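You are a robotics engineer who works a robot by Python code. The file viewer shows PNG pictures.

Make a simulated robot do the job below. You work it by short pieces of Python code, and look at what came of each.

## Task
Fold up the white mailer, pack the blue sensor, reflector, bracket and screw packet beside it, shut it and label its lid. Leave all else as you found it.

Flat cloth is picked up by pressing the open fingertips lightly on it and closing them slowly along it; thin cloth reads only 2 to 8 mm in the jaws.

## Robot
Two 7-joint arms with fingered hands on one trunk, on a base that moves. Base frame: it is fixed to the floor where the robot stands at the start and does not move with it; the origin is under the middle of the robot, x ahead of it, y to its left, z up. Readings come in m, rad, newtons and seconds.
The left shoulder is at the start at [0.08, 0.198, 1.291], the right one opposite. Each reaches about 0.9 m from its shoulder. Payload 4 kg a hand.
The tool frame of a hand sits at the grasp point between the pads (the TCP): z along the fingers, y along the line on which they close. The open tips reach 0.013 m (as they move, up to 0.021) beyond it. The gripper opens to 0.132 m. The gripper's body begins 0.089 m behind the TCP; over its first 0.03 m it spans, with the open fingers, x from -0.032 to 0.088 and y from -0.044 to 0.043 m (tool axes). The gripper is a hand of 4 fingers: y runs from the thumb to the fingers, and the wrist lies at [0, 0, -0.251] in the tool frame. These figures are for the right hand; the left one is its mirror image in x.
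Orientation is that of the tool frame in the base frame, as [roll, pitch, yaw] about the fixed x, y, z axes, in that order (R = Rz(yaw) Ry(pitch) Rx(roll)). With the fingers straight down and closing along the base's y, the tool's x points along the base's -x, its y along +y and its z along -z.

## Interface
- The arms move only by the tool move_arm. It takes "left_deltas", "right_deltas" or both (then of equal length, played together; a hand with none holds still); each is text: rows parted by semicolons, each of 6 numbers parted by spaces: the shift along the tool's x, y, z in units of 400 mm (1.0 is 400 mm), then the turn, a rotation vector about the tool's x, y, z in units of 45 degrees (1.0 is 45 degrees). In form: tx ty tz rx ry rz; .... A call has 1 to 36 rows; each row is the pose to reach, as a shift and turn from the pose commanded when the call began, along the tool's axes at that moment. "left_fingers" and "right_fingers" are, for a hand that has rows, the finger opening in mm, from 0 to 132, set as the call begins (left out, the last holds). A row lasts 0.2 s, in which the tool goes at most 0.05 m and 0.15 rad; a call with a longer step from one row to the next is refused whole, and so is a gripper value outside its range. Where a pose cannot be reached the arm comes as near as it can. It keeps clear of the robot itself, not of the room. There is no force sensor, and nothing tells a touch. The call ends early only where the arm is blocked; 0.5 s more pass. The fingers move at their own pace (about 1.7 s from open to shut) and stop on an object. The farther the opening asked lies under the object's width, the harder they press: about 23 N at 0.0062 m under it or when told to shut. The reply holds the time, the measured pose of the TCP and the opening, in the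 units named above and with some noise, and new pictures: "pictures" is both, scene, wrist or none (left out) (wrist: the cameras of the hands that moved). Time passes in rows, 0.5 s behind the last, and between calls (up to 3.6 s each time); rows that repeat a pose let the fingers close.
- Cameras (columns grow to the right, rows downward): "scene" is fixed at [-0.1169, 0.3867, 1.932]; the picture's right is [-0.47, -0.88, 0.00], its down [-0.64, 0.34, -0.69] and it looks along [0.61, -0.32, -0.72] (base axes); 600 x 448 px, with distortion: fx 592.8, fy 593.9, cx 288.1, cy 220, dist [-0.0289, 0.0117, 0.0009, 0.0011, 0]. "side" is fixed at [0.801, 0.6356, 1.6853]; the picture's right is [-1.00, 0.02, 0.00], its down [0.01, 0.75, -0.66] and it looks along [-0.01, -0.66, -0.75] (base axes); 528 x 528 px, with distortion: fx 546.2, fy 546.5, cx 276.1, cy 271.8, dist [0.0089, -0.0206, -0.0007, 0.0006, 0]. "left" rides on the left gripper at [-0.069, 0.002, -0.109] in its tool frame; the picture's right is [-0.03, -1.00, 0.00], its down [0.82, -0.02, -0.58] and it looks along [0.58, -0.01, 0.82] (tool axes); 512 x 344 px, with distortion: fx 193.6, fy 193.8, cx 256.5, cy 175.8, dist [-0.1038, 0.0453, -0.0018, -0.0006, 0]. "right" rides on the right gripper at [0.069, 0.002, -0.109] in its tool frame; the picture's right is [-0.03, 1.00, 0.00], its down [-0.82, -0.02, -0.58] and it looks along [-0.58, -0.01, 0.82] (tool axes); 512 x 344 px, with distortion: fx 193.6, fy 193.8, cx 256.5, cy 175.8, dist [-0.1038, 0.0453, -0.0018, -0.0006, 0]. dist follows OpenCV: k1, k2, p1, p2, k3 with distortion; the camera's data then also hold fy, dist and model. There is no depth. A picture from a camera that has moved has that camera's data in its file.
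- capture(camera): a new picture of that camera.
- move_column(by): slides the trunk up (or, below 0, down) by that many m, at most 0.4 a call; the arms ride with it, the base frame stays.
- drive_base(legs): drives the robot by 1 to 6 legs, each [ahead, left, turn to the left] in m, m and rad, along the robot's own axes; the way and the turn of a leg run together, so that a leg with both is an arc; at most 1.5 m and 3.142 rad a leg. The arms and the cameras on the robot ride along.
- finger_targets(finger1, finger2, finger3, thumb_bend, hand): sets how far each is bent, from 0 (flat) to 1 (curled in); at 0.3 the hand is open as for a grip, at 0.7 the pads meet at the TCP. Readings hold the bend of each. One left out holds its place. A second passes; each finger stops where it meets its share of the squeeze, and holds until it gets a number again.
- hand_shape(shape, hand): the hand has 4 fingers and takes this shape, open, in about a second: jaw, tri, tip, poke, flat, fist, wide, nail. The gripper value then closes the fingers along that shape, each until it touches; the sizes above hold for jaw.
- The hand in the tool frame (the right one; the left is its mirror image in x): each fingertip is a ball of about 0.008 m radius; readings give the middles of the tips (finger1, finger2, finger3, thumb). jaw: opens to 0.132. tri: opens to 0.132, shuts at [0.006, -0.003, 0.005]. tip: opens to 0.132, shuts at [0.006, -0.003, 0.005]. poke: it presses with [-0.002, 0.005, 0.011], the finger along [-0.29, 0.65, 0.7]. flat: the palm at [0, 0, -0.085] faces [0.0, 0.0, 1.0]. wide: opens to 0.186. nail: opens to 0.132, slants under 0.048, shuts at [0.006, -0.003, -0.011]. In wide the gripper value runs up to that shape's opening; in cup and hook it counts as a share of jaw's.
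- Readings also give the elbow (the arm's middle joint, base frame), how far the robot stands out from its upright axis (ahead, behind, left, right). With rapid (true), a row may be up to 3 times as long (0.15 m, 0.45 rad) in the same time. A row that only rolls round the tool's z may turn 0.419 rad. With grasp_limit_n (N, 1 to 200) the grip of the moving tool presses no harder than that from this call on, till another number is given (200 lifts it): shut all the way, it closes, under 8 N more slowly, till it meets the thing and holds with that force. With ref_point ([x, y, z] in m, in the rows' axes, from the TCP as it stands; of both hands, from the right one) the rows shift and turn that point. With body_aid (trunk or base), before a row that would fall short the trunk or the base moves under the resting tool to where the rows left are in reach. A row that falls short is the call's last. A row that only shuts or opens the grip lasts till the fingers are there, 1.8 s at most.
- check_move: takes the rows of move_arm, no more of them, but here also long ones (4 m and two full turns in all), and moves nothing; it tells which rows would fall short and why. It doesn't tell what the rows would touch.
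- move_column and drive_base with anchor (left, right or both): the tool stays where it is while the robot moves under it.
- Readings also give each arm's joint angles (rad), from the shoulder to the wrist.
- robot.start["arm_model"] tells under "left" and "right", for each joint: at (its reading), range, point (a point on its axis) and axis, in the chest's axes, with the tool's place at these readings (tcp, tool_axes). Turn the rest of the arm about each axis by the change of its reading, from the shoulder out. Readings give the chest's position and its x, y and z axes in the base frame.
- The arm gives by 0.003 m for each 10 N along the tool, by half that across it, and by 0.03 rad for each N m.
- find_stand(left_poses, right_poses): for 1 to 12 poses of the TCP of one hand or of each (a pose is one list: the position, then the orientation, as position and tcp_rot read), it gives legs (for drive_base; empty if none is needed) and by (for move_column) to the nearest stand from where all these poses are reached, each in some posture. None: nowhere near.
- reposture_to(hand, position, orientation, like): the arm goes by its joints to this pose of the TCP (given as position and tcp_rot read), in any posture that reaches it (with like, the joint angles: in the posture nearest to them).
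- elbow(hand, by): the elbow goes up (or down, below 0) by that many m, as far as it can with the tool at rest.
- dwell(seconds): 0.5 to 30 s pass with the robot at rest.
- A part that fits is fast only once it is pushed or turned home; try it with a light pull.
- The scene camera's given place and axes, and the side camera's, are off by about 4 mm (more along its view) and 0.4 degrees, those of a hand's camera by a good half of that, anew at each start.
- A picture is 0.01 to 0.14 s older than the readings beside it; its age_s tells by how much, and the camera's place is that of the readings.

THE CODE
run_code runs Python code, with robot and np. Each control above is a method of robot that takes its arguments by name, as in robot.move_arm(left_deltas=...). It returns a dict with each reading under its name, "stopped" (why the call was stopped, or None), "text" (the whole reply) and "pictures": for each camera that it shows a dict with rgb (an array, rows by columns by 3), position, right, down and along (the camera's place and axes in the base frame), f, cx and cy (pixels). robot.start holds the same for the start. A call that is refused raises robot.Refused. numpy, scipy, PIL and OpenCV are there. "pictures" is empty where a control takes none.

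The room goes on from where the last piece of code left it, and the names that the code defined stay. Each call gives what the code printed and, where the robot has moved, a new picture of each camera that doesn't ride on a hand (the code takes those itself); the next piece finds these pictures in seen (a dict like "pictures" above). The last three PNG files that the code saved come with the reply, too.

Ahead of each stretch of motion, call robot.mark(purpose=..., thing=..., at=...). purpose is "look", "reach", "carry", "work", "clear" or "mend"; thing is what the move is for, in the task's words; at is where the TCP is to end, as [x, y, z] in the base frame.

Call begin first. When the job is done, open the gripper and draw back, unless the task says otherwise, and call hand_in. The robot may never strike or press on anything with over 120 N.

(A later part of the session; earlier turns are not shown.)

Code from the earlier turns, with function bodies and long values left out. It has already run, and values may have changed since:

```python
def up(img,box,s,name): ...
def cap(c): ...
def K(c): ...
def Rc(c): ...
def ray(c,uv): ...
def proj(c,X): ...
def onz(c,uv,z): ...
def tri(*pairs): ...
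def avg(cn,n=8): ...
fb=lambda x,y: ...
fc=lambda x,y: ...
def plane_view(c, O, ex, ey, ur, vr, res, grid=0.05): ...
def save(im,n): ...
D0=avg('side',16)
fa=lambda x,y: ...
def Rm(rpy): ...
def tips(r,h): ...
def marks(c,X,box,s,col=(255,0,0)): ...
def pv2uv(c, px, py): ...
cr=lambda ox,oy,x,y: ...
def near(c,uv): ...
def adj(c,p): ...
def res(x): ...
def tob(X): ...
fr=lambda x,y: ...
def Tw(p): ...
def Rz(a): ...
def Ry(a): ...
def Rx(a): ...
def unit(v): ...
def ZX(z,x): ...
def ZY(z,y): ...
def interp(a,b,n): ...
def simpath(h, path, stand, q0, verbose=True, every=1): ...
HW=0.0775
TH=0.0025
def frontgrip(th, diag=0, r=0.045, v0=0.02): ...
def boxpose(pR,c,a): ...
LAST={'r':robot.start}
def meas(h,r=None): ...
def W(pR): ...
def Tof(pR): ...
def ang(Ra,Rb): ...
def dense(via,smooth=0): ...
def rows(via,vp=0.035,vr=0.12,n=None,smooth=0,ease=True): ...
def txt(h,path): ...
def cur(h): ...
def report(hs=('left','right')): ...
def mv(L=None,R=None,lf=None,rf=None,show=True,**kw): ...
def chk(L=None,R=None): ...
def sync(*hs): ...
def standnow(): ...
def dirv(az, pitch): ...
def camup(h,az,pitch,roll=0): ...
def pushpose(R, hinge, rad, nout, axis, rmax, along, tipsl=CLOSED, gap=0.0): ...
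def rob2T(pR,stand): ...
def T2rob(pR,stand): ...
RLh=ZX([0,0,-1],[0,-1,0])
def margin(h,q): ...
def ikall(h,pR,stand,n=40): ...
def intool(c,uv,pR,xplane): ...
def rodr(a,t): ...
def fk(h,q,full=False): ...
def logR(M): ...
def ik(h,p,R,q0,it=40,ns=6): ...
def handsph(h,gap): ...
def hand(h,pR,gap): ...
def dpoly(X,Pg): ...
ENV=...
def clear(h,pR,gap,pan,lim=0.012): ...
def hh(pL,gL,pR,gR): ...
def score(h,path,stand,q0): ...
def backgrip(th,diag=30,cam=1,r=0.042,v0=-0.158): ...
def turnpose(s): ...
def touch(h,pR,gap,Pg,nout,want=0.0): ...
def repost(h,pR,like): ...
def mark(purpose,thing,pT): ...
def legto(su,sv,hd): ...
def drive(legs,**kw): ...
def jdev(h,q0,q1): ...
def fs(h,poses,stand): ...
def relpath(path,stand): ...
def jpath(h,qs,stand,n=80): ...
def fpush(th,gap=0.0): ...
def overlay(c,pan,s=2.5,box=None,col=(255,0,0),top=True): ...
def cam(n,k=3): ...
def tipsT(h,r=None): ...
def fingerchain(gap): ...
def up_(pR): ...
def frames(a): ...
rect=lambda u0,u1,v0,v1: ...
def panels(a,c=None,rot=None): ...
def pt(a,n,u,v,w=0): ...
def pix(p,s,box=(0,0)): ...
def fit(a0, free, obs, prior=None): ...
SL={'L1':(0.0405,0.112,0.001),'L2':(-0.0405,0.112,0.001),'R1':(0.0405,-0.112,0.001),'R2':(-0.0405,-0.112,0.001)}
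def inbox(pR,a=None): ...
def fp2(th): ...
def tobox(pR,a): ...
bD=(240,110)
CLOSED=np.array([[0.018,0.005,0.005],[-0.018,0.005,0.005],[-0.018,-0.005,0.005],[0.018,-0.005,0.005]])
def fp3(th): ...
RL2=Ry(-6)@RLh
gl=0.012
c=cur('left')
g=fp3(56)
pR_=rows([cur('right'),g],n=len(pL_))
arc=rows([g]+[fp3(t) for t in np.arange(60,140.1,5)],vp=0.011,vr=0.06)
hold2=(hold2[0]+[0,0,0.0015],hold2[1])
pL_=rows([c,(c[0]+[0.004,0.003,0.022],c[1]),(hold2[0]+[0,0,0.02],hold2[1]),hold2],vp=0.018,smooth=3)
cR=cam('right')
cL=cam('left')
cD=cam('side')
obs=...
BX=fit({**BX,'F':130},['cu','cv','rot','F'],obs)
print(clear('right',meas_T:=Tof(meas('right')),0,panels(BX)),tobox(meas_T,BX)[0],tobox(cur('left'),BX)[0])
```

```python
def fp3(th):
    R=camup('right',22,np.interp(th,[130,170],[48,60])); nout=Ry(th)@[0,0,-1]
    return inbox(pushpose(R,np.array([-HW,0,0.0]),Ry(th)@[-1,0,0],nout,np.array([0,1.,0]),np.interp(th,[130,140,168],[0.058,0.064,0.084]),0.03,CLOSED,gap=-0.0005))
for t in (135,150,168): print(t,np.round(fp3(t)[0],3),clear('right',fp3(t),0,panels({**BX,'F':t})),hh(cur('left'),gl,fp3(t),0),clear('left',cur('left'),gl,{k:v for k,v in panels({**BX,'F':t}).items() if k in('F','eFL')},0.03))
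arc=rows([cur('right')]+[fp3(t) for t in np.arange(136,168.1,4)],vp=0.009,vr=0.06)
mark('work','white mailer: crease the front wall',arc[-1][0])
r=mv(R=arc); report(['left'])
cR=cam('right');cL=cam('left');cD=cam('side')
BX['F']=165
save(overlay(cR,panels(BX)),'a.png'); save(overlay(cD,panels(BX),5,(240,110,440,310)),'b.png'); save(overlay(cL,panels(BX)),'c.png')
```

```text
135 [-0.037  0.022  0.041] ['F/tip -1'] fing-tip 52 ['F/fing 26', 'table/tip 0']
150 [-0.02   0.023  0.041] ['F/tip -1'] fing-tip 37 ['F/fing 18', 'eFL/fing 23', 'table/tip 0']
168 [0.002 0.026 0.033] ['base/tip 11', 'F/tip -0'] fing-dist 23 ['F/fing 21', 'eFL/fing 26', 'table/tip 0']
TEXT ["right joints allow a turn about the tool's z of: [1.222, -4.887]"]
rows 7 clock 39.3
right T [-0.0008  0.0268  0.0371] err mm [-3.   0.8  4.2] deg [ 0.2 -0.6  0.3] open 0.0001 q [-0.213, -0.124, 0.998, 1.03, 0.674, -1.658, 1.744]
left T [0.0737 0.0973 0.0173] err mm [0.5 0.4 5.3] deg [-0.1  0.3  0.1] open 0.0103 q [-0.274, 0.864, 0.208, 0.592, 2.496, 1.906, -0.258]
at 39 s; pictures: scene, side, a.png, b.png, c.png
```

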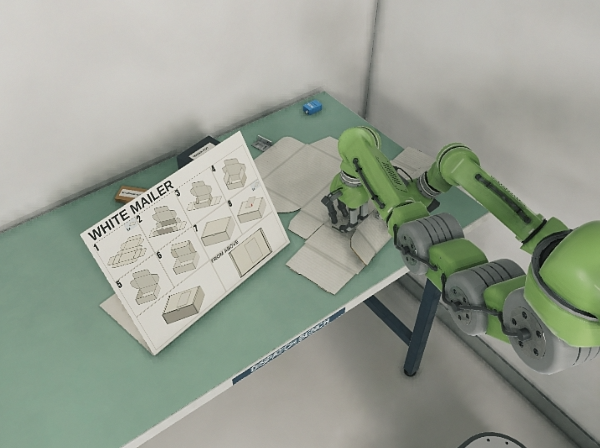

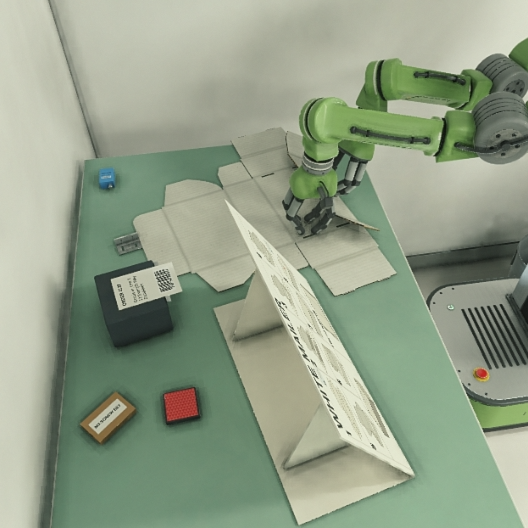

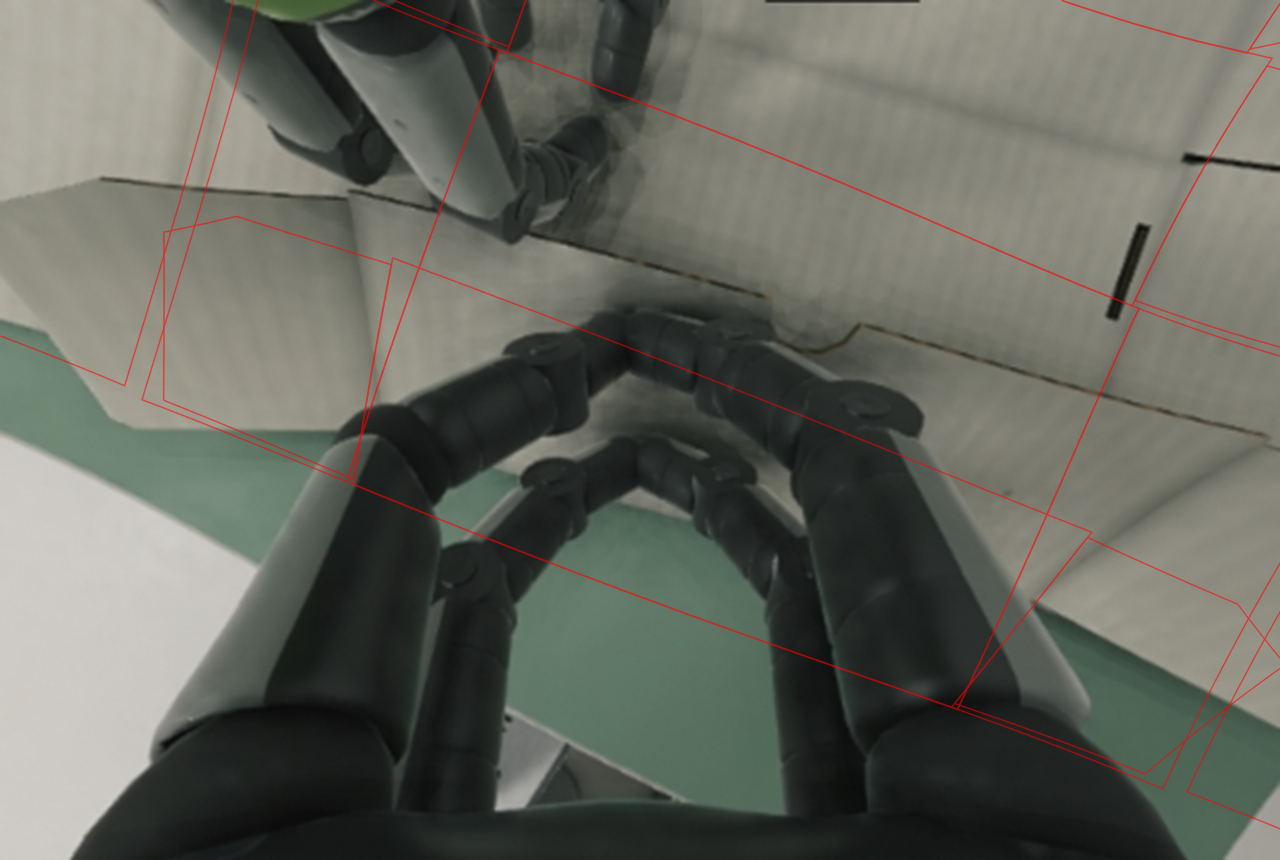

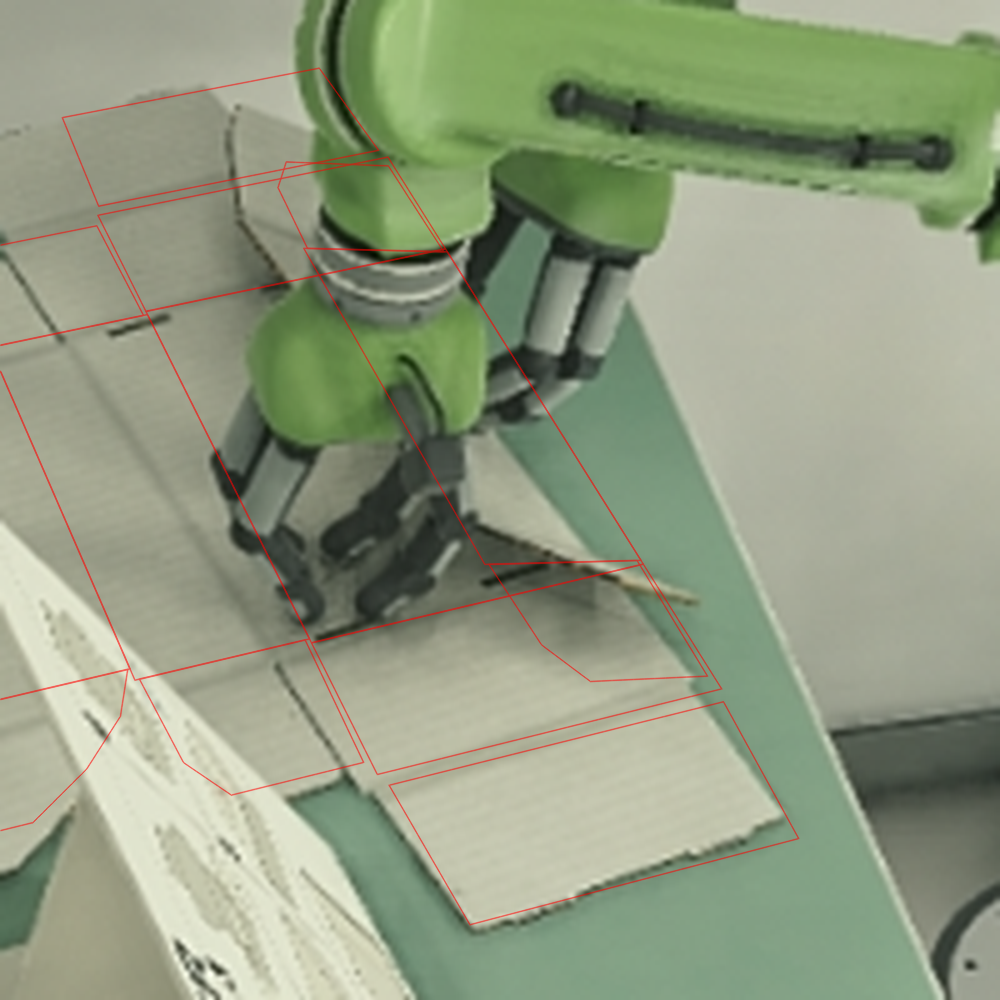

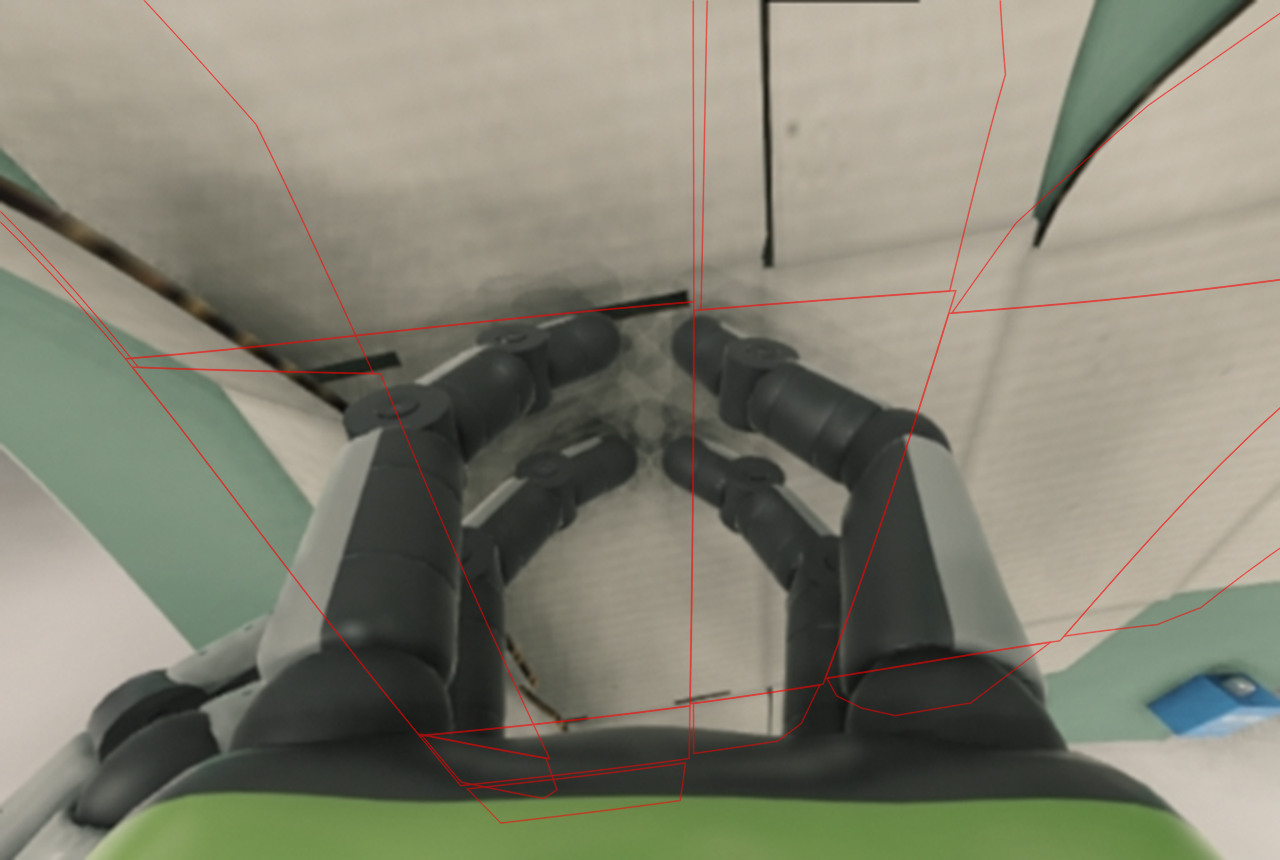

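```python
obs=[(cD,pix((139,325),5,bD),'base',SL['R1']),
(cD,pix((472,930),5,bD),'iL',(0.071,0.281)),(cD,pix((785,818),5,bD),'iL',(-0.071,0.281)),
(cL,pix((768,266),2.5),'base',(0.0785,0.116,0.001)),(cL,pix((702,697),2.5),'base',SL['R1']),
(cR,pix((1128,272),2.5),'base',SL['R1']),(cR,pix((349,191),2.5),'F',(-0.156,0.115)),(cR,pix((769,296),2.5),'F',(-0.156,0.01)),(cR,pix((860,324),2.5),'F',(-0.156,-0.01)),(cR,pix((1268,436),2.5),'F',(-0.156,-0.115)),
(cR,pix((100,179),2.5),'eFL',(-0.151,0.166)),(cD,pix((697,601),5,bD),'eFL',(-0.138,0.189),(-0.08,0.189))]
BX=fit({**BX,'F':145},['cu','cv','rot','F','eFL'],obs); Fmax=BX['F']
c=cur('right'); tg=inbox((np.array([-0.185,0.03,0.075]),camup('right',22,35)))
mark('clear','white mailer: front wall',tg[0])
r=mv(R=rows([c,inbox((np.array([-0.075,0.03,0.065]),camup('right',22,45))),tg],vp=0.02,smooth=4))
cR=cam('right');cL=cam('left');cD=cam('side')
BX['F']=75;BX['eFL']=0
save(overlay(cR,panels(BX)),'a.png'); save(overlay(cD,panels(BX),4,(100,110,440,310)),'b.png'); save(overlay(cL,panels(BX)),'c.png')
```

```text
{'cu': (0.0563, 0.0006), 'cv': (0.0025, 0.0006), 'rot': (12.7575, 0.2079), 'F': (144.7915, 0.8185), 'eFL': (-22.521, 1.5525)} rms 0.61 max 1.67
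TEXT ["right joints allow a turn about the tool's z of: [1.92, -4.363]"]
rows 10 clock 41.8
right T [-0.13  -0.009  0.075] err mm [0.8 0.1 0. ] deg [-0.2 -0.1 -0.2] open 0.0001 q [0.033, -0.815, 0.977, 1.723, 0.986, -1.337, 1.213]
at 42 s; pictures: scene, side, a.png, b.png, c.png
```

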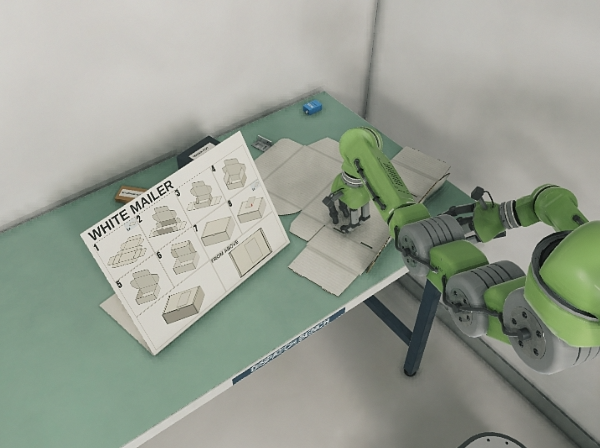

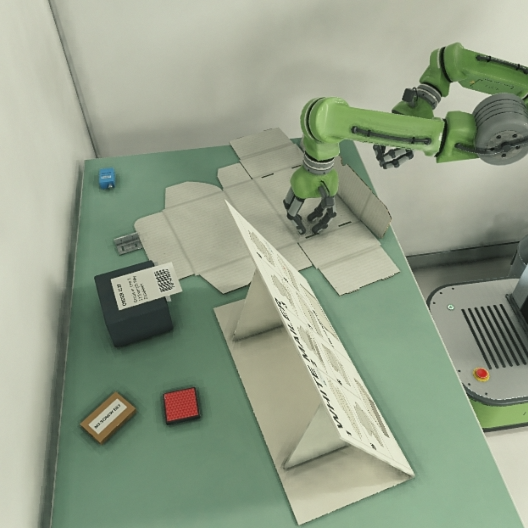

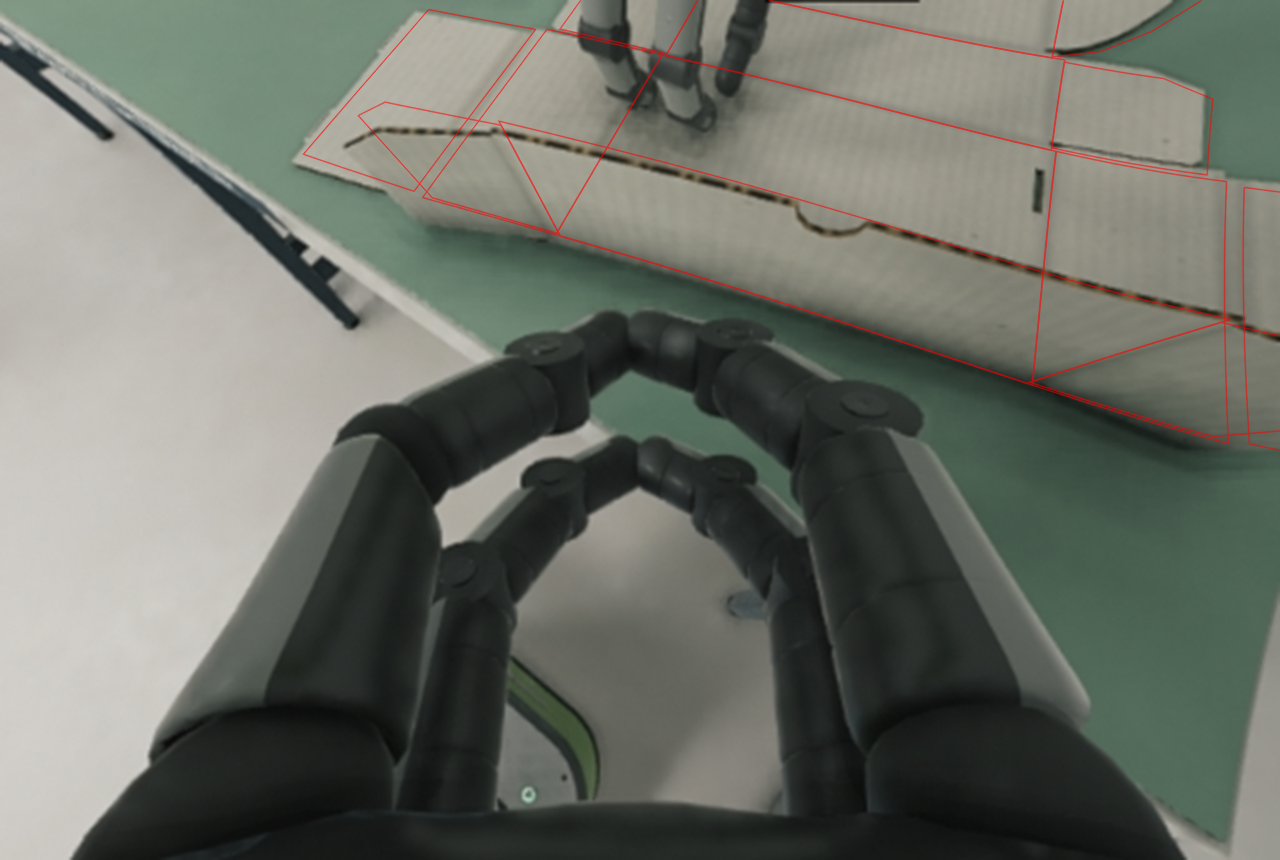

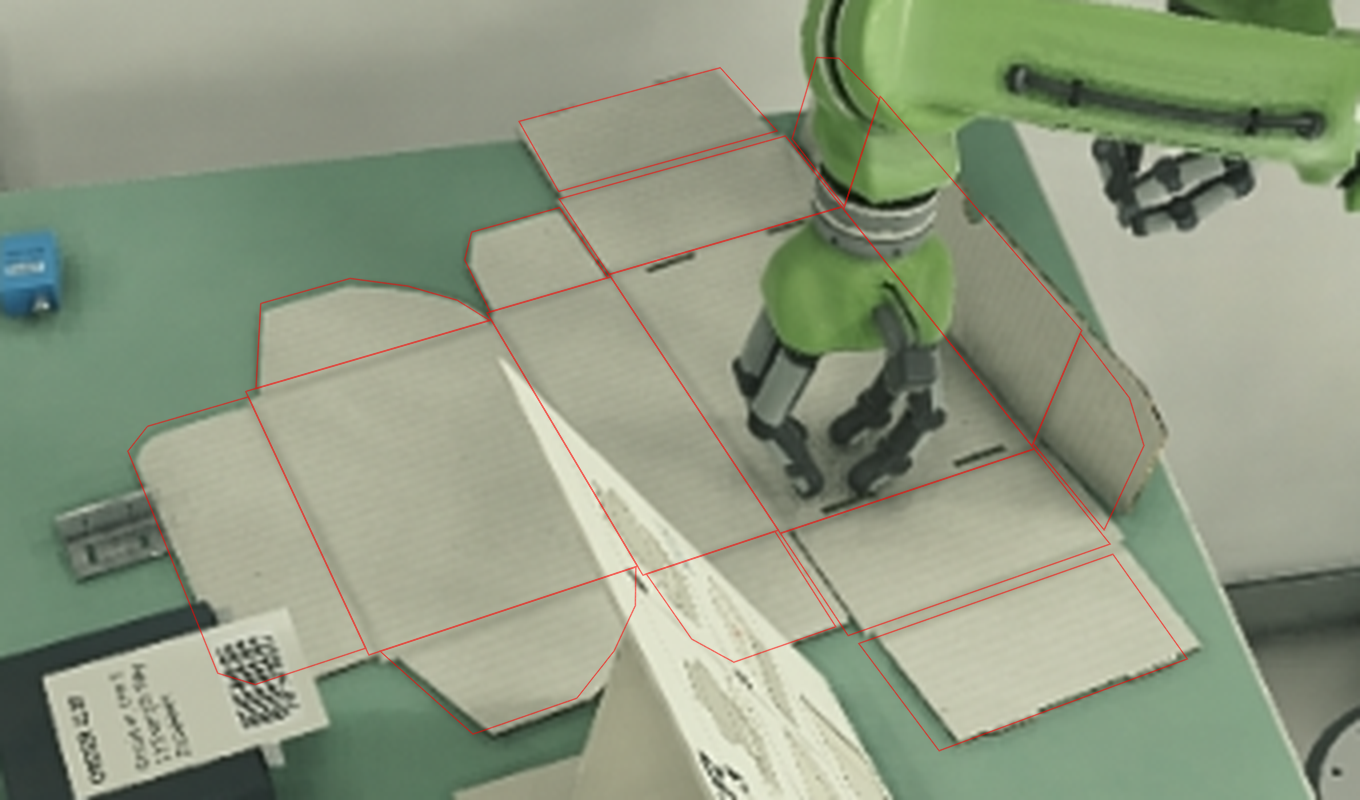

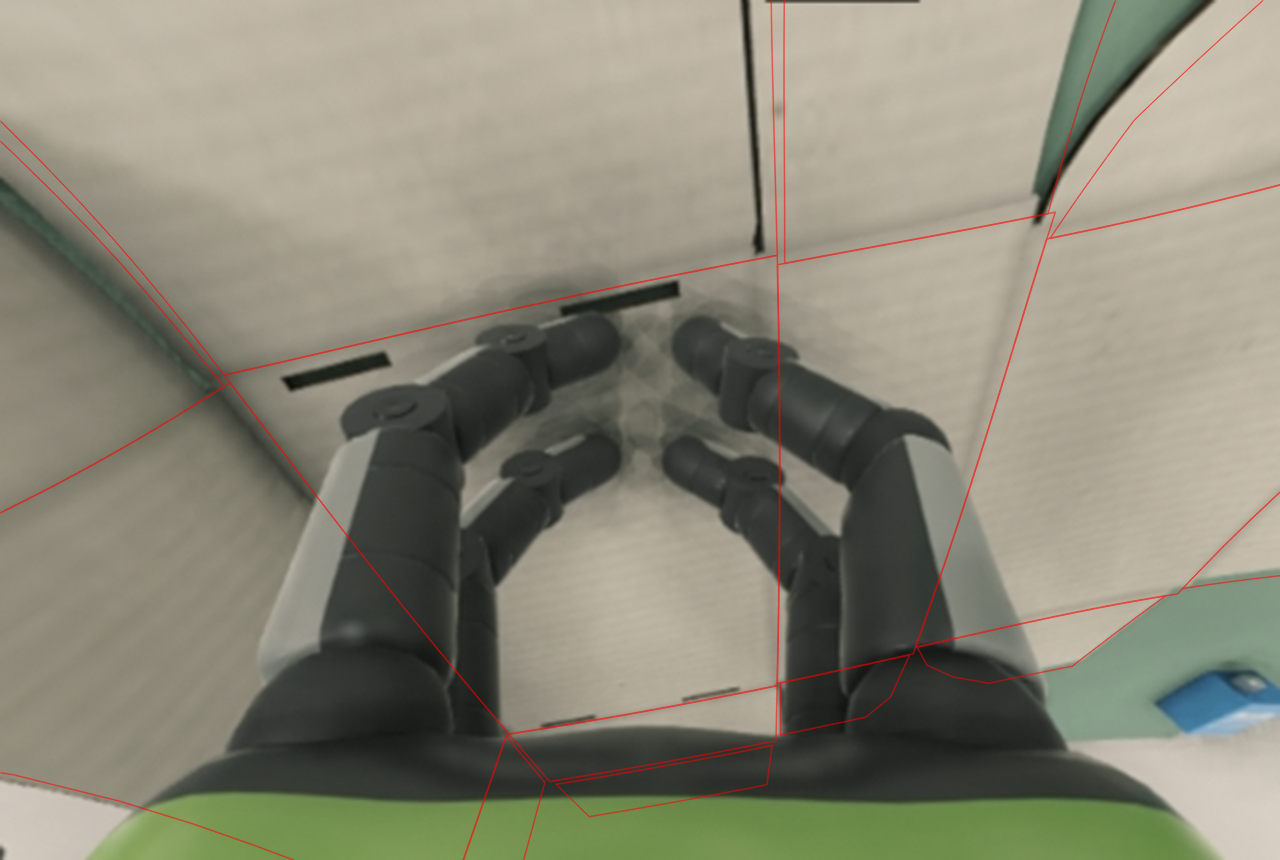

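```python
b4=(100,110)
obs=[(cD,pix((670,262),4,b4),'base',SL['R1']),(cD,pix((979,456),4,b4),'base',SL['L2']),
(cD,pix((958,741),4,b4),'iL',(0.071,0.281)),(cD,pix((1200,648),4,b4),'iL',(-0.071,0.281)),(cD,pix((1167,430),4,b4),'eFL',(-0.138,0.189)),
(cL,pix((620,299),2.5),'base',SL['L1']),(cL,pix((336,372),2.5),'base',SL['L2']),(cL,pix((711,694),2.5),'base',SL['R1']),(cL,pix((568,721),2.5),'base',SL['R2']),
(cR,pix((1039,191),2.5),'base',SL['R1']),(cR,pix((495,129),2.5),'F',(-0.156,0.115)),(cR,pix((795,204),2.5),'F',(-0.156,0.01)),(cR,pix((868,224),2.5),'F',(-0.156,-0.01)),(cR,pix((1200,311),2.5),'F',(-0.156,0.1),(-0.156,-0.1)),(cR,pix((378,130),2.5),'eFL',(-0.151,0.166))]
BX=fit(BX,['cu','cv','rot','F','eFL'],obs); BX['eFR']=-5
Dn=avg('side',6)
save(np.hstack([marks(D0,[],(85,220,225,360),5),marks(Dn,[],(85,220,225,360),5)]),'a.png')
def wallgrip(a,v0=0.03,r=0.052):
    F=frames(a)['F']; p=F[0]@[-HW-r,v0,0]+F[1]; return p+[0,0,0.005],Rz(a['rot'])@RLh
def turn(s):
    ss=[0,0.2,0.42,0.62,1]
    return {**BX,'cu':np.interp(s,ss,[BX['cu'],-0.035,-0.045,-0.045,-0.04]),'cv':np.interp(s,ss,[BX['cv'],-0.04,-0.05,-0.03,0.10]),'rot':np.interp(s,ss,[BX['rot'],0,-22,-46,-90])}
foot=np.array([[0.106,0.237,0],[0.15,0.244,0],[0.2,0.252,0],[0.25,0.26,0],[0.3,0.267,0]])
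for s in np.linspace(0,1,21):
    pn=panels(turn(s)); Pts=np.vstack(list(pn.values()))
    print('%.2f board %.3f wall %.3f'%(s,min(dpoly(foot,Pg).min() for Pg in pn.values()),dpoly(Pts,ENV['wall']).min()),np.round(wallgrip(turn(s))[0],3),hh(wallgrip(turn(s)),0.003,cur('right'),0),clear('right',cur('right'),0,pn,0.02))
BS=turn(1)
def bpush(th,a,gap=0.0,az=55):
    R=Rz(-a['rot'])@camup('right',az,np.interp(th,[0,30,90,125],[-14,-2,22,38]),180); nout=Ry(-th)@[0,0,-1]
    pR=pushpose(R,np.array([HW,0,0.0]),Ry(-th)@[1,0,0],nout,np.array([0,1.,0]),np.interp(th,[0,45],[0.058,0.068]),-0.096,CLOSED,gap=gap)
    return inbox(pR,a)
for t in (0,15,30,60,90,120): print(t,np.round(bpush(t,BS)[0],3),clear('right',bpush(t,BS),0,panels({**BS,'B':t})))
stand=standnow(); sols=ikall('right',bpush(0,BS),stand); print(np.round(sols,2))
for s in sols:
    if s[5]<0: simpath('right',[bpush(t,BS) for t in range(0,121,20)],stand,s)
```

```text
{'cu': (0.0533, 0.0006), 'cv': (0.0023, 0.0005), 'rot': (14.2407, 0.2025), 'F': (75.6358, 0.6726), 'eFL': (-7.2387, 1.6714)} rms 0.42 max 1.27
0.00 board 0.023 wall 0.164 [-0.042  0.009  0.055] fing-tip 25 []
0.05 board 0.038 wall 0.153 [-0.063  0.004  0.055] fing-dist 5 []
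0.10 board 0.053 wall 0.142 [-0.084 -0.     0.055] fing-dist -15 ['F/tip 17']
0.15 board 0.063 wall 0.133 [-0.105 -0.005  0.055] fing-dist -13 ['F/tip 2']
0.20 board 0.070 wall 0.125 [-0.125 -0.01   0.055] fing-fing -19 ['F/tip -5']
0.25 board 0.048 wall 0.122 [-0.125 -0.005  0.055] fing-fing -10 ['F/fing -6']
0.30 board 0.031 wall 0.115 [-0.123  0.001  0.055] dist-tip -7 ['F/fing -9']
0.35 board 0.030 wall 0.111 [-0.121  0.006  0.055] dist-tip -13 ['F/fing -10']
0.40 board 0.038 wall 0.110 [-0.119  0.01   0.055] fing-fing -17 ['F/tip -9']
0.45 board 0.039 wall 0.115 [-0.114  0.019  0.055] fing-fing -8 ['F/tip -7']
0.50 board 0.035 wall 0.117 [-0.106  0.031  0.055] fing-tip 7 ['F/tip -3']
0.55 board 0.027 wall 0.108 [-0.098  0.042  0.055] fing-tip 15 ['F/tip -7']
0.60 board 0.018 wall 0.100 [-0.09   0.052  0.055] fing-tip 25 ['F/dist -8']
0.65 board 0.026 wall 0.093 [-0.081  0.068  0.055] fing-tip 38 ['F/fing -9', 'eFR/fing 9']
0.70 board 0.028 wall 0.092 [-0.071  0.089  0.055] fing-tip 55 ['F/fing 10', 'eFR/fing 10']
0.75 board 0.036 wall 0.095 [-0.061  0.108  0.055] fing-tip 72 []
0.80 board 0.046 wall 0.102 [-0.051  0.126  0.055] fing-tip 90 []
0.85 board 0.048 wall 0.113 [-0.04   0.144  0.055] fing-tip 107 []
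0.90 board 0.050 wall 0.128 [-0.03   0.16   0.055] fing-tip 124 []
0.95 board 0.053 wall 0.146 [-0.02   0.176  0.055] fing-tip 141 []
1.00 board 0.053 wall 0.169 [-0.01   0.19   0.055] fing-tip 158 []
0 [-0.136 -0.033 -0.028] ['B/tip -0', 'lid/dist 3', 'eBR/dist 2', 'table/tip 8', 'tfront/tip 3']
15 [-0.136 -0.039 -0.013] ['B/tip -1', 'lid/dist 7', 'eBR/dist 2', 'table/fing 4', 'tfront/fing 1']
30 [-0.136 -0.04   0.004] ['B/tip -1', 'lid/tip 8', 'eBR/dist 2', 'dR/dist 12', 'table/fing 7', 'tfront/fing 2']
60 [-0.136 -0.028  0.035] ['B/tip -2', 'lid/dist 6', 'eBR/dist 2', 'dR/dist 6']
90 [-0.136  0.001  0.053] ['B/tip -2', 'lid/dist 3', 'eBR/dist 4', 'dR/dist 4']
120 [-0.136  0.034  0.052] ['B/tip -1', 'lid/tip 3', 'eBR/dist 3', 'dR/dist 6']
[[ 0.4  -0.05  0.24  0.8  -1.9   1.91 -1.21]
 [ 0.39 -0.12  0.8   0.07  2.52 -2.01  2.98]]
0 [-0.136 -0.033 -0.028] e0.0000 [ 0.39 -0.12  0.8   0.07  2.52 -2.01  2.98] elb [-0.44 -0.15  0.16] wr [-0.28 -0.23 -0.09]
1 [-0.136 -0.04  -0.008] e0.0095 [ 0.42 -0.39  1.2   0.05  2.34 -1.84  2.98] elb [-0.47 -0.14  0.19] wr [-0.28 -0.24 -0.04]
2 [-0.136 -0.039  0.015] e0.0184 [ 0.41 -0.64  1.54  0.05  2.17 -1.68  2.98] elb [-0.49 -0.13  0.22] wr [-0.29 -0.23  0.02]
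3 [-0.136 -0.028  0.035] e0.0334 [ 0.37 -0.69  1.64  0.05  2.07 -1.59  2.98] elb [-0.5  -0.12  0.24] wr [-0.28 -0.22  0.04]
4 [-0.136 -0.01   0.049] e0.0578 [ 0.27 -0.91  1.64  0.4   1.95 -1.37  2.98] elb [-0.54 -0.11  0.23] wr [-0.29 -0.19  0.06]
5 [-0.136  0.012  0.055] e0.0784 [ 0.15 -1.08  1.64  0.63  1.81 -1.14  2.98] elb [-0.57 -0.1   0.23] wr [-0.3  -0.15  0.08]
6 [-0.136  0.034  0.052] e0.0995 [ 0.04 -1.13  1.64  0.7   1.69 -0.97  2.98] elb [-0.58 -0.1   0.23] wr [-0.31 -0.13  0.09]
at 42 s; pictures: a.png
```

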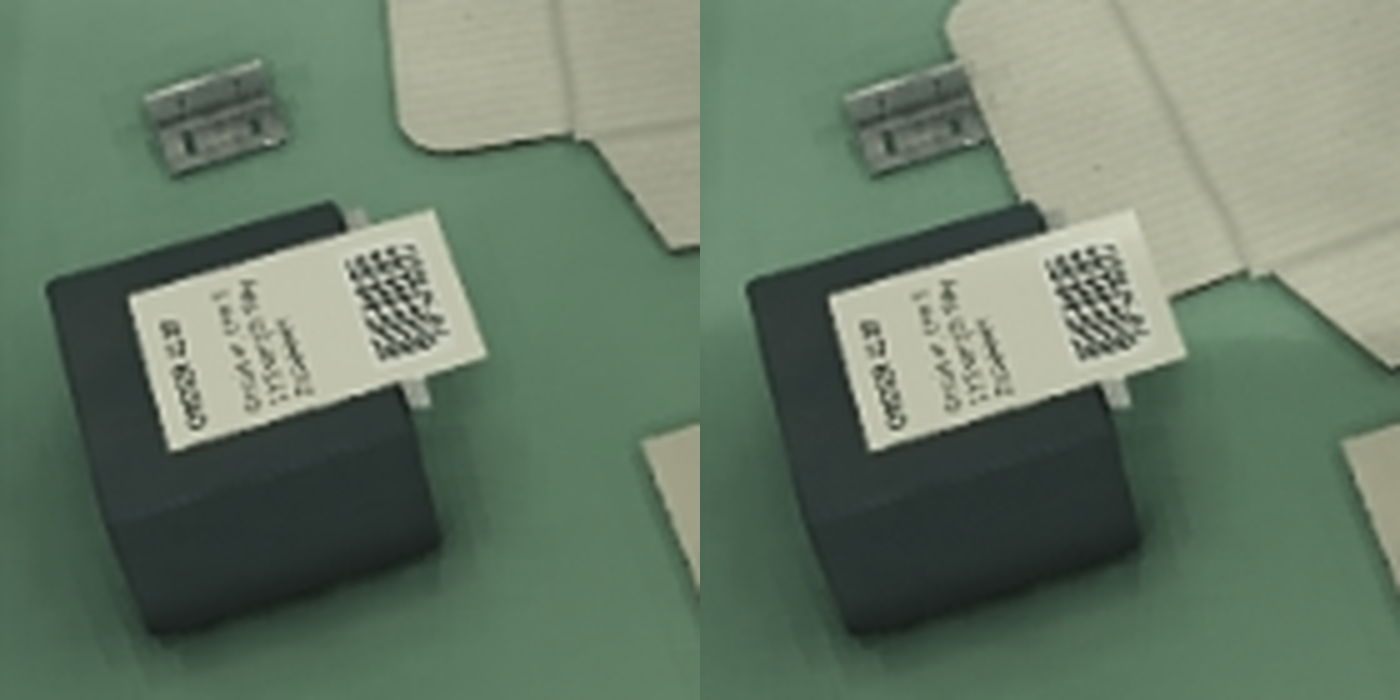

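```python
def turn(s):
    ss=[0,0.2,0.42,0.62,1]
    return {**BX,'cu':np.interp(s,ss,[BX['cu'],-0.035,-0.045,-0.05,-0.05]),'cv':np.interp(s,ss,[BX['cv'],-0.04,-0.055,-0.045,0.10]),'rot':np.interp(s,ss,[BX['rot'],0,-22,-46,-90])}
BS=turn(1)
def touchm(h,pR,gap,Pgs,nout,want=0.0):
    p,R=pR; p=p+nout*0.06
    for i in range(40):
        X,r,k=hand(h,(p,R),gap); d=min((dpoly(X,Pg)-r-TH/2).min() for Pg in Pgs)-want
        if abs(d)<1e-4: break
        p=p-nout*d
    return p,R
ROLLB=-90
def bpush(th,a,gap=0.0,az=55):
    R=Rz(-a['rot'])@camup('right',az,np.interp(th,[0,30,90,125],[-10,-2,20,35]),ROLLB); nout=Ry(-th)@[0,0,-1]
    pR=pushpose(R,np.array([HW,0,0.0]),Ry(-th)@[1,0,0],nout,np.array([0,1.,0]),np.interp(th,[0,45],[0.058,0.070]),-0.096,CLOSED,gap=gap)
    pn=panels({'B':th}); return inbox(touchm('right',pR,0,[pn['B'],pn['lid'],pn['dR']],nout,gap),a)
print('cam dir',np.round(bpush(0,BS)[1][:,0],2))
for t in (0,15,30,60,90,120): print(t,np.round(bpush(t,BS)[0],3),clear('right',bpush(t,BS),0,panels({**BS,'B':t})))
park=(np.array([-0.235,-0.11,0.16]),camup('right',55,12,ROLLB))
g=bpush(0,BS,0.006)
wayR=rows([cur('right'),park]); downR=rows([park,(np.array([-0.275,-0.09,0.07]),camup('right',55,0,ROLLB)),(np.array([-0.275,-0.08,g[0][2]]),g[1]),g],smooth=8)
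for p in downR: print(np.round(p[0],3),clear('right',p,0,panels(BS),0.02))
print(chk(R=wayR+downR[1::2]+[bpush(t,BS) for t in range(0,121,15)]))
gL=wallgrip(BX); c=cur('left')
wayL=rows([c,(c[0]+[-0.01,-0.005,0.06],c[1]),(gL[0]+[0.03,0.01,0.06],gL[1]),(gL[0]+[0,0,0.05],gL[1]),gL],smooth=5,vp=0.025)
for p in wayL: print(np.round(p[0],3),clear('left',p,0.05,{k:v for k,v in panels(BX).items() if k in('F','eFL')},0.02))
tw=rows([wallgrip(turn(s)) for s in np.linspace(0,1,21)],vp=0.02,vr=0.09,smooth=4); print(len(wayL),len(tw),len(wayR))
print(chk(L=wayL+tw))
print([hh(p,0.003,park,0) for p in tw[::3]])
```

```text
cam dir [-0.82  0.57  0.  ]
0 [-0.146 -0.028 -0.04 ] ['B/fing 7', 'lid/fing 0', 'eBR/fing 2', 'dR/fing -0', 'tfront/tip 7']
15 [-0.146 -0.038 -0.018] ['B/fing 5', 'lid/fing 5', 'eBR/fing 2', 'dR/fing -0', 'table/tip 8', 'tfront/tip 5']
30 [-0.146 -0.041  0.005] ['B/dist 2', 'lid/fing 7', 'eBR/fing -1', 'dR/fing -0', 'table/tip 5', 'tfront/tip 5']
60 [-0.146 -0.032  0.042] ['B/tip -0', 'lid/dist 4', 'eBR/dist 2', 'dR/dist 3']
90 [-0.146 -0.003  0.067] ['B/tip 0', 'lid/tip 1', 'eBR/tip 3', 'dR/tip 2']
120 [-0.146  0.033  0.064] ['B/tip 0', 'lid/tip 2', 'eBR/tip 1', 'dR/tip 3']
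[-0.242 -0.107  0.145] []
[-0.255 -0.1    0.116] []
[-0.267 -0.094  0.086] []
[-0.274 -0.089  0.054] []
[-0.275 -0.086  0.022] []
[-0.275 -0.083 -0.011] []
[-0.264 -0.076 -0.04 ] []
[-0.234 -0.064 -0.046] ['dR/fing 16']
[-0.204 -0.052 -0.046] ['eBR/fing 19', 'dR/fing 6']
[-0.173 -0.039 -0.046] ['B/fing 18', 'lid/fing 17', 'eBR/fing 11', 'dR/fing 6']
[-0.155 -0.032 -0.046] ['B/fing 14', 'lid/fing 9', 'eBR/fing 9', 'dR/fing 6', 'tfront/tip 16']
[-0.146 -0.028 -0.046] ['B/fing 13', 'lid/fing 6', 'eBR/fing 8', 'dR/fing 6', 'tfront/tip 7']
every row is in reach
right fingertips at the last pose, as now bent (base frame): [[0.505, -0.303, 0.916], [0.538, -0.316, 0.916], [0.536, -0.321, 0.909], [0.503, -0.307, 0.908]]
[0.071 0.096 0.024] ['table/tip 10']
[0.067 0.094 0.047] []
[0.061 0.089 0.068] []
[0.047 0.076 0.082] []
[0.031 0.061 0.09 ] []
[0.015 0.045 0.099] []
[-0.001  0.03   0.108] []
[-0.02   0.017  0.111] []
[-0.038  0.01   0.099] ['F/tip 20']
[-0.042  0.009  0.076] ['F/tip 18']
[-0.042  0.009  0.062] []
[-0.042  0.009  0.055] []
12 24 17
every row is in reach
left fingertips at the last pose, as now bent (base frame): [[0.627, -0.121, 0.904], [0.592, -0.128, 0.904], [0.597, -0.155, 0.904], [0.632, -0.149, 0.904]]
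['palm-tip 149', 'palm-tip 98', 'palm-tip 96', 'palm-tip 120', 'wrist-tip 149', 'palm-tip 190', 'palm-tip 241', 'palm-tip 291']
at 42 s; pictures: scene, side
```

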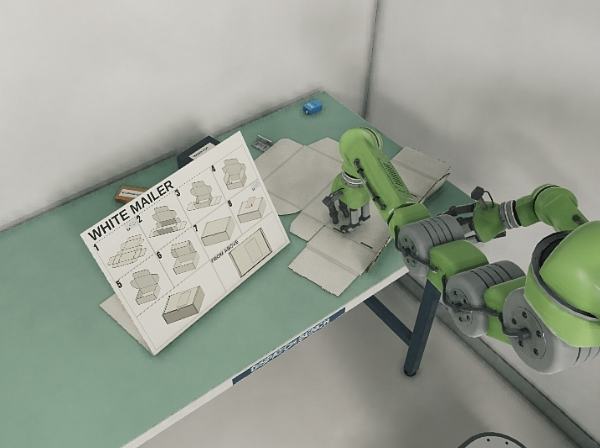

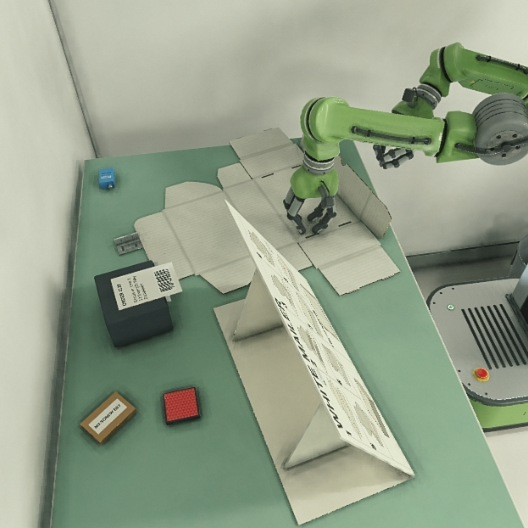

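```python
mark('reach','white mailer: front wall, to turn the blank',gL[0])
wayL=rows([c,(c[0]+[-0.01,-0.005,0.06],c[1]),(gL[0]+[0.03,0.01,0.06],gL[1]),(gL[0]+[0,0,0.05],gL[1]),gL],smooth=5,n=15)
wayR=rows([cur('right'),park],n=15)
r=mv(L=wayL,R=wayR,lf=50)
r=mv(L=[gL],lf=0)
print(r['left_fingertips'])
save(overlay(cam('left'),panels(BX)),'a.png')
```

```text
TEXT ["left joints allow a turn about the tool's z of: [2.793, -3.316]", "right joints allow a turn about the tool's z of: [2.094, -4.189]", "stopped in row 3 (right hand): the arm was blocked (arm near the robot's body); the commanded pose is now the measured one"]
STOPPED stopped in row 3 (right hand): the arm was blocked (arm near the robot's body); the commanded pose is now the measured one
left T [0.0687 0.0946 0.0285] err mm [110.5  85.4 -26.4] deg [  0.8  -5.7 -12.8] open 0.0491 q [-0.283, 0.813, 0.271, 0.632, 2.454, 1.979, -0.293]
right T [-0.1362 -0.0152  0.078 ] err mm [ 98.8  94.8 -82. ] deg [ 44.1  68.6 -49.3] open 0.0001 q [0.077, -0.838, 0.948, 1.772, 1.044, -1.333, 1.056]
Traceback (most recent call last):
  File "code43", line 6, in <module>
    r=mv(L=[gL],lf=0)
  File "code9", line 53, in mv
    r=robot.move_arm(**a); LAST['r']=r
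Refused: row 1 steps farther than a row can; nothing moved
at 43 s; pictures: scene, side
```

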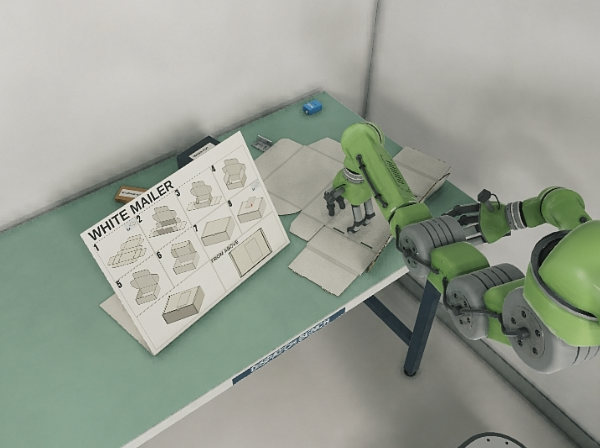

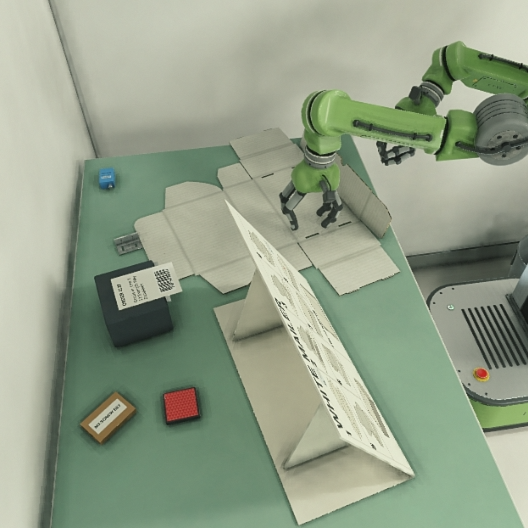

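```python
class Stop(Exception): pass
_mv=mv
def mv(*a,**k):
    r=_mv(*a,**k)
    if r['stopped']: raise Stop(r['stopped'])
    return r
sN=standnow(); s2=(sN[0],sN[1],-20,sN[3])
def turn(s):
    ss=[0,0.2,0.42,0.62,1]
    return {**BX,'cu':np.interp(s,ss,[BX['cu'],-0.035,-0.045,-0.05,-0.05]),'cv':np.interp(s,ss,[BX['cv'],-0.04,-0.055,-0.05,0.125]),'rot':np.interp(s,ss,[BX['rot'],0,-22,-48,-90])}
BS=turn(1)
print([round(min(dpoly(foot,Pg).min() for Pg in panels(turn(s)).values()),3) for s in np.linspace(0,1,21)])
print(min(dpoly(panels(BS)[k],ENV['board']).min() for k in ('eFL','oL','iL','F')))
aboveL=rob2T(T2rob((gL[0]+[0,0,0.055],gL[1]),s2),sN); c=cur('left')
wayL=rows([c,(c[0]+[-0.01,0.01,0.06],c[1]),aboveL],smooth=6,n=12)
c=cur('right'); parkN=(c[0]+[0.01,0.03,0.08],camup('right',32,15,ROLLB))
wayR=rows([c,(c[0]+[0.012,0.02,0.03],c[1]),parkN],n=14,smooth=4)
for a,b in zip(wayL+[wayL[-1]]*2,wayR): print(np.round(a[0],3),clear('left',a,0.05,panels(BX),0.02),clear('right',b,0,panels(BX),0.02),hh(a,0.05,b,0))
simpath('right',wayR,sN,LAST['r']['right_joint angles'],every=3)
print(chk(L=wayL+[wayL[-1]]*2,R=wayR))
park=rob2T(T2rob(parkN,sN),s2); print(park[0],[hh(wallgrip(turn(s)),0.003,park,0) for s in np.linspace(0,1,8)])
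```

```text
[np.float64(0.023), np.float64(0.038), np.float64(0.053), np.float64(0.063), np.float64(0.07), np.float64(0.048), np.float64(0.032), np.float64(0.034), np.float64(0.042), np.float64(0.046), np.float64(0.045), np.float64(0.04), np.float64(0.039), np.float64(0.046), np.float64(0.044), np.float64(0.044), np.float64(0.048), np.float64(0.042), np.float64(0.037), np.float64(0.033), np.float64(0.028)]
0.016244752519676255
[0.067 0.096 0.038] [] [] fing-tip 138
[0.064 0.099 0.058] [] [] fing-tip 126
[0.059 0.104 0.076] [] [] fing-tip 123
[0.048 0.112 0.09 ] [] [] fing-tip 118
[0.035 0.121 0.094] [] [] fing-tip 113
[0.022 0.131 0.096] [] [] fing-tip 108
[0.009 0.14  0.099] [] [] fing-tip 105
[-0.003  0.149  0.102] [] [] fing-tip 103
[-0.016  0.159  0.105] [] [] fing-tip 101
[-0.029  0.168  0.107] [] [] fing-tip 101
[-0.037  0.174  0.109] [] [] fing-tip 102
[-0.041  0.176  0.11 ] [] [] fing-tip 102
[-0.041  0.176  0.11 ] [] [] fing-tip 102
[-0.041  0.176  0.11 ] [] [] fing-tip 102
0 [-0.13  -0.005  0.093] e0.0000 [ 0.03 -0.76  0.88  1.82  1.01 -1.37  1.16] elb [-0.6  -0.1   0.15] wr [-0.3  -0.12  0.23]
3 [-0.125  0.007  0.12 ] e0.0000 [-0.05 -0.66  0.71  2.    0.9  -1.32  0.93] elb [-0.6  -0.11  0.14] wr [-0.31 -0.11  0.24]
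6 [-0.125  0.01   0.133] e0.0000 [-0.07 -0.64  0.6   2.08  0.87 -1.2   0.52] elb [-0.61 -0.11  0.13] wr [-0.32 -0.1   0.24]
9 [-0.126  0.012  0.145] e0.0000 [-0.05 -0.64  0.54  2.12  0.92 -1.1   0.05] elb [-0.62 -0.11  0.13] wr [-0.33 -0.11  0.23]
12 [-0.126  0.014  0.157] e0.0000 [-0.02 -0.64  0.52  2.12  1.03 -1.06 -0.38] elb [-0.62 -0.1   0.13] wr [-0.33 -0.11  0.22]
13 [-0.126  0.015  0.158] e0.0000 [-0.01 -0.64  0.53  2.11  1.05 -1.06 -0.43] elb [-0.62 -0.1   0.13] wr [-0.33 -0.11  0.22]
every row is in reach
left fingertips at the last pose, as now bent (base frame): [[0.559, -0.163, 0.957], [0.583, -0.19, 0.957], [0.632, -0.146, 0.957], [0.608, -0.119, 0.957]]
right fingertips at the last pose, as now bent (base frame): [[0.531, -0.313, 1.014], [0.556, -0.339, 1.015], [0.555, -0.341, 1.006], [0.53, -0.314, 1.005]]
[-0.1701 -0.121   0.158 ] ['palm-tip 111', 'palm-tip 63', 'palm-tip 63', 'palm-tip 80', 'palm-tip 106', 'palm-tip 158', 'palm-tip 227', 'palm-tip 293']
at 43 s; pictures: scene, side
```

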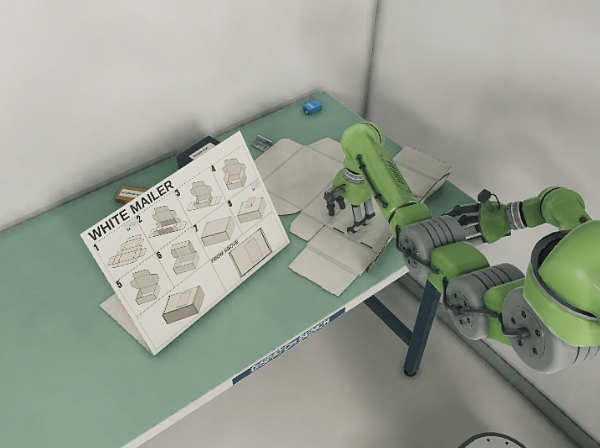

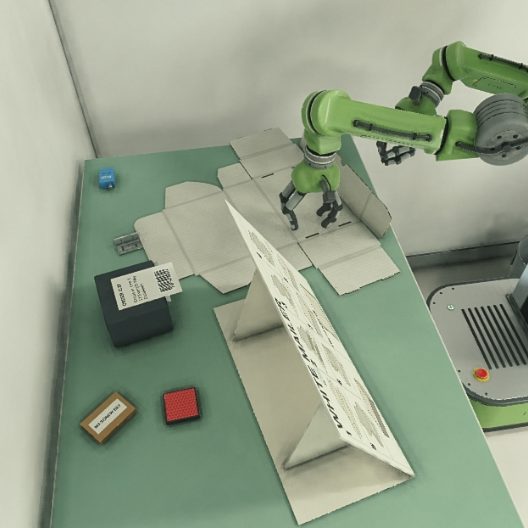

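```python
def turn(s):
    ss=[0,0.2,0.42,0.62,1]
    return {**BX0,'cu':np.interp(s,ss,[BX0['cu'],-0.035,-0.045,-0.05,-0.05]),'cv':np.interp(s,ss,[BX0['cv'],-0.04,-0.055,-0.05,0.11]),'rot':np.interp(s,ss,[BX0['rot'],0,-22,-48,-90])}
BX0=dict(BX); BS=turn(1)
mark('reach','white mailer: front wall, to turn the blank',gL[0])
mv(L=wayL,R=wayR)
r=drive([[0,0,float(np.radians(-20-standnow()[2]))]])
if r['stopped']: raise Stop()
c=cur('left')
mv(L=rows([c,(gL[0]+[0,0,0.04],gL[1]),gL],vp=0.02,smooth=3))
r=mv(L=[gL],lf=0)
print(r['left_fingertips'])
save(overlay(cam('left'),panels(BX)),'a.png')
```

```text
TEXT ["left joints allow a turn about the tool's z of: [2.967, -3.491]", "right joints allow a turn about the tool's z of: [3.665, -2.618]"]
rows 14 clock 46.5
left T [-0.0405  0.1776  0.11  ] err mm [0.4 1.1 0.1] deg [ 0.2 -0.1  0.2] open 0.0494 q [-0.178, 0.166, 1.14, 0.716, 1.981, 2.712, -0.386]
right T [-0.1274  0.0159  0.1604] err mm [-1.2  1.1  2.4] deg [-0.  -0.1 -0. ] open 0.0001 q [-0.01, -0.691, 0.593, 2.079, 1.059, -1.04, -0.452]
None 48.1 [ -0.609   0.098 -20.327   1.29 ] [0.636, 0.275, 0.277, 0.275]
left T [-0.0423  0.0067  0.1102] err mm [0. 0. 0.] deg [0. 0. 0.] open 0.0494 q [-0.178, 0.166, 1.138, 0.716, 1.981, 2.712, -0.386]
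right T [-0.1737 -0.1226  0.1595] err mm [0. 0. 0.] deg [0. 0. 0.] open 0.0001 q [-0.01, -0.689, 0.593, 2.079, 1.059, -1.04, -0.452]
TEXT ["left joints allow a turn about the tool's z of: [2.967, -3.491]"]
rows 5 clock 49.5
left T [-0.0432  0.0077  0.0536] err mm [-1.5 -1.5 -1.3] deg [ 0.1 -0.1  0.2] open 0.0494 q [-0.176, 0.152, 0.962, 0.824, 2.143, 2.515, -0.216]
TEXT ["left joints allow a turn about the tool's z of: [2.967, -3.491]"]
rows 1 clock 52.2
left T [-0.0436  0.0074  0.0535] err mm [-1.9 -1.7 -1.4] deg [ 0.2 -0.2  0.1] open 0.0001 q [-0.178, 0.15, 0.963, 0.824, 2.14, 2.515, -0.218]
[[-0.0182, 0.0077, 0.005], [0.0183, 0.0066, 0.0044], [0.0179, -0.0053, 0.0041], [-0.0183, -0.0049, 0.0036]]
at 52 s; pictures: scene, side, a.png
```

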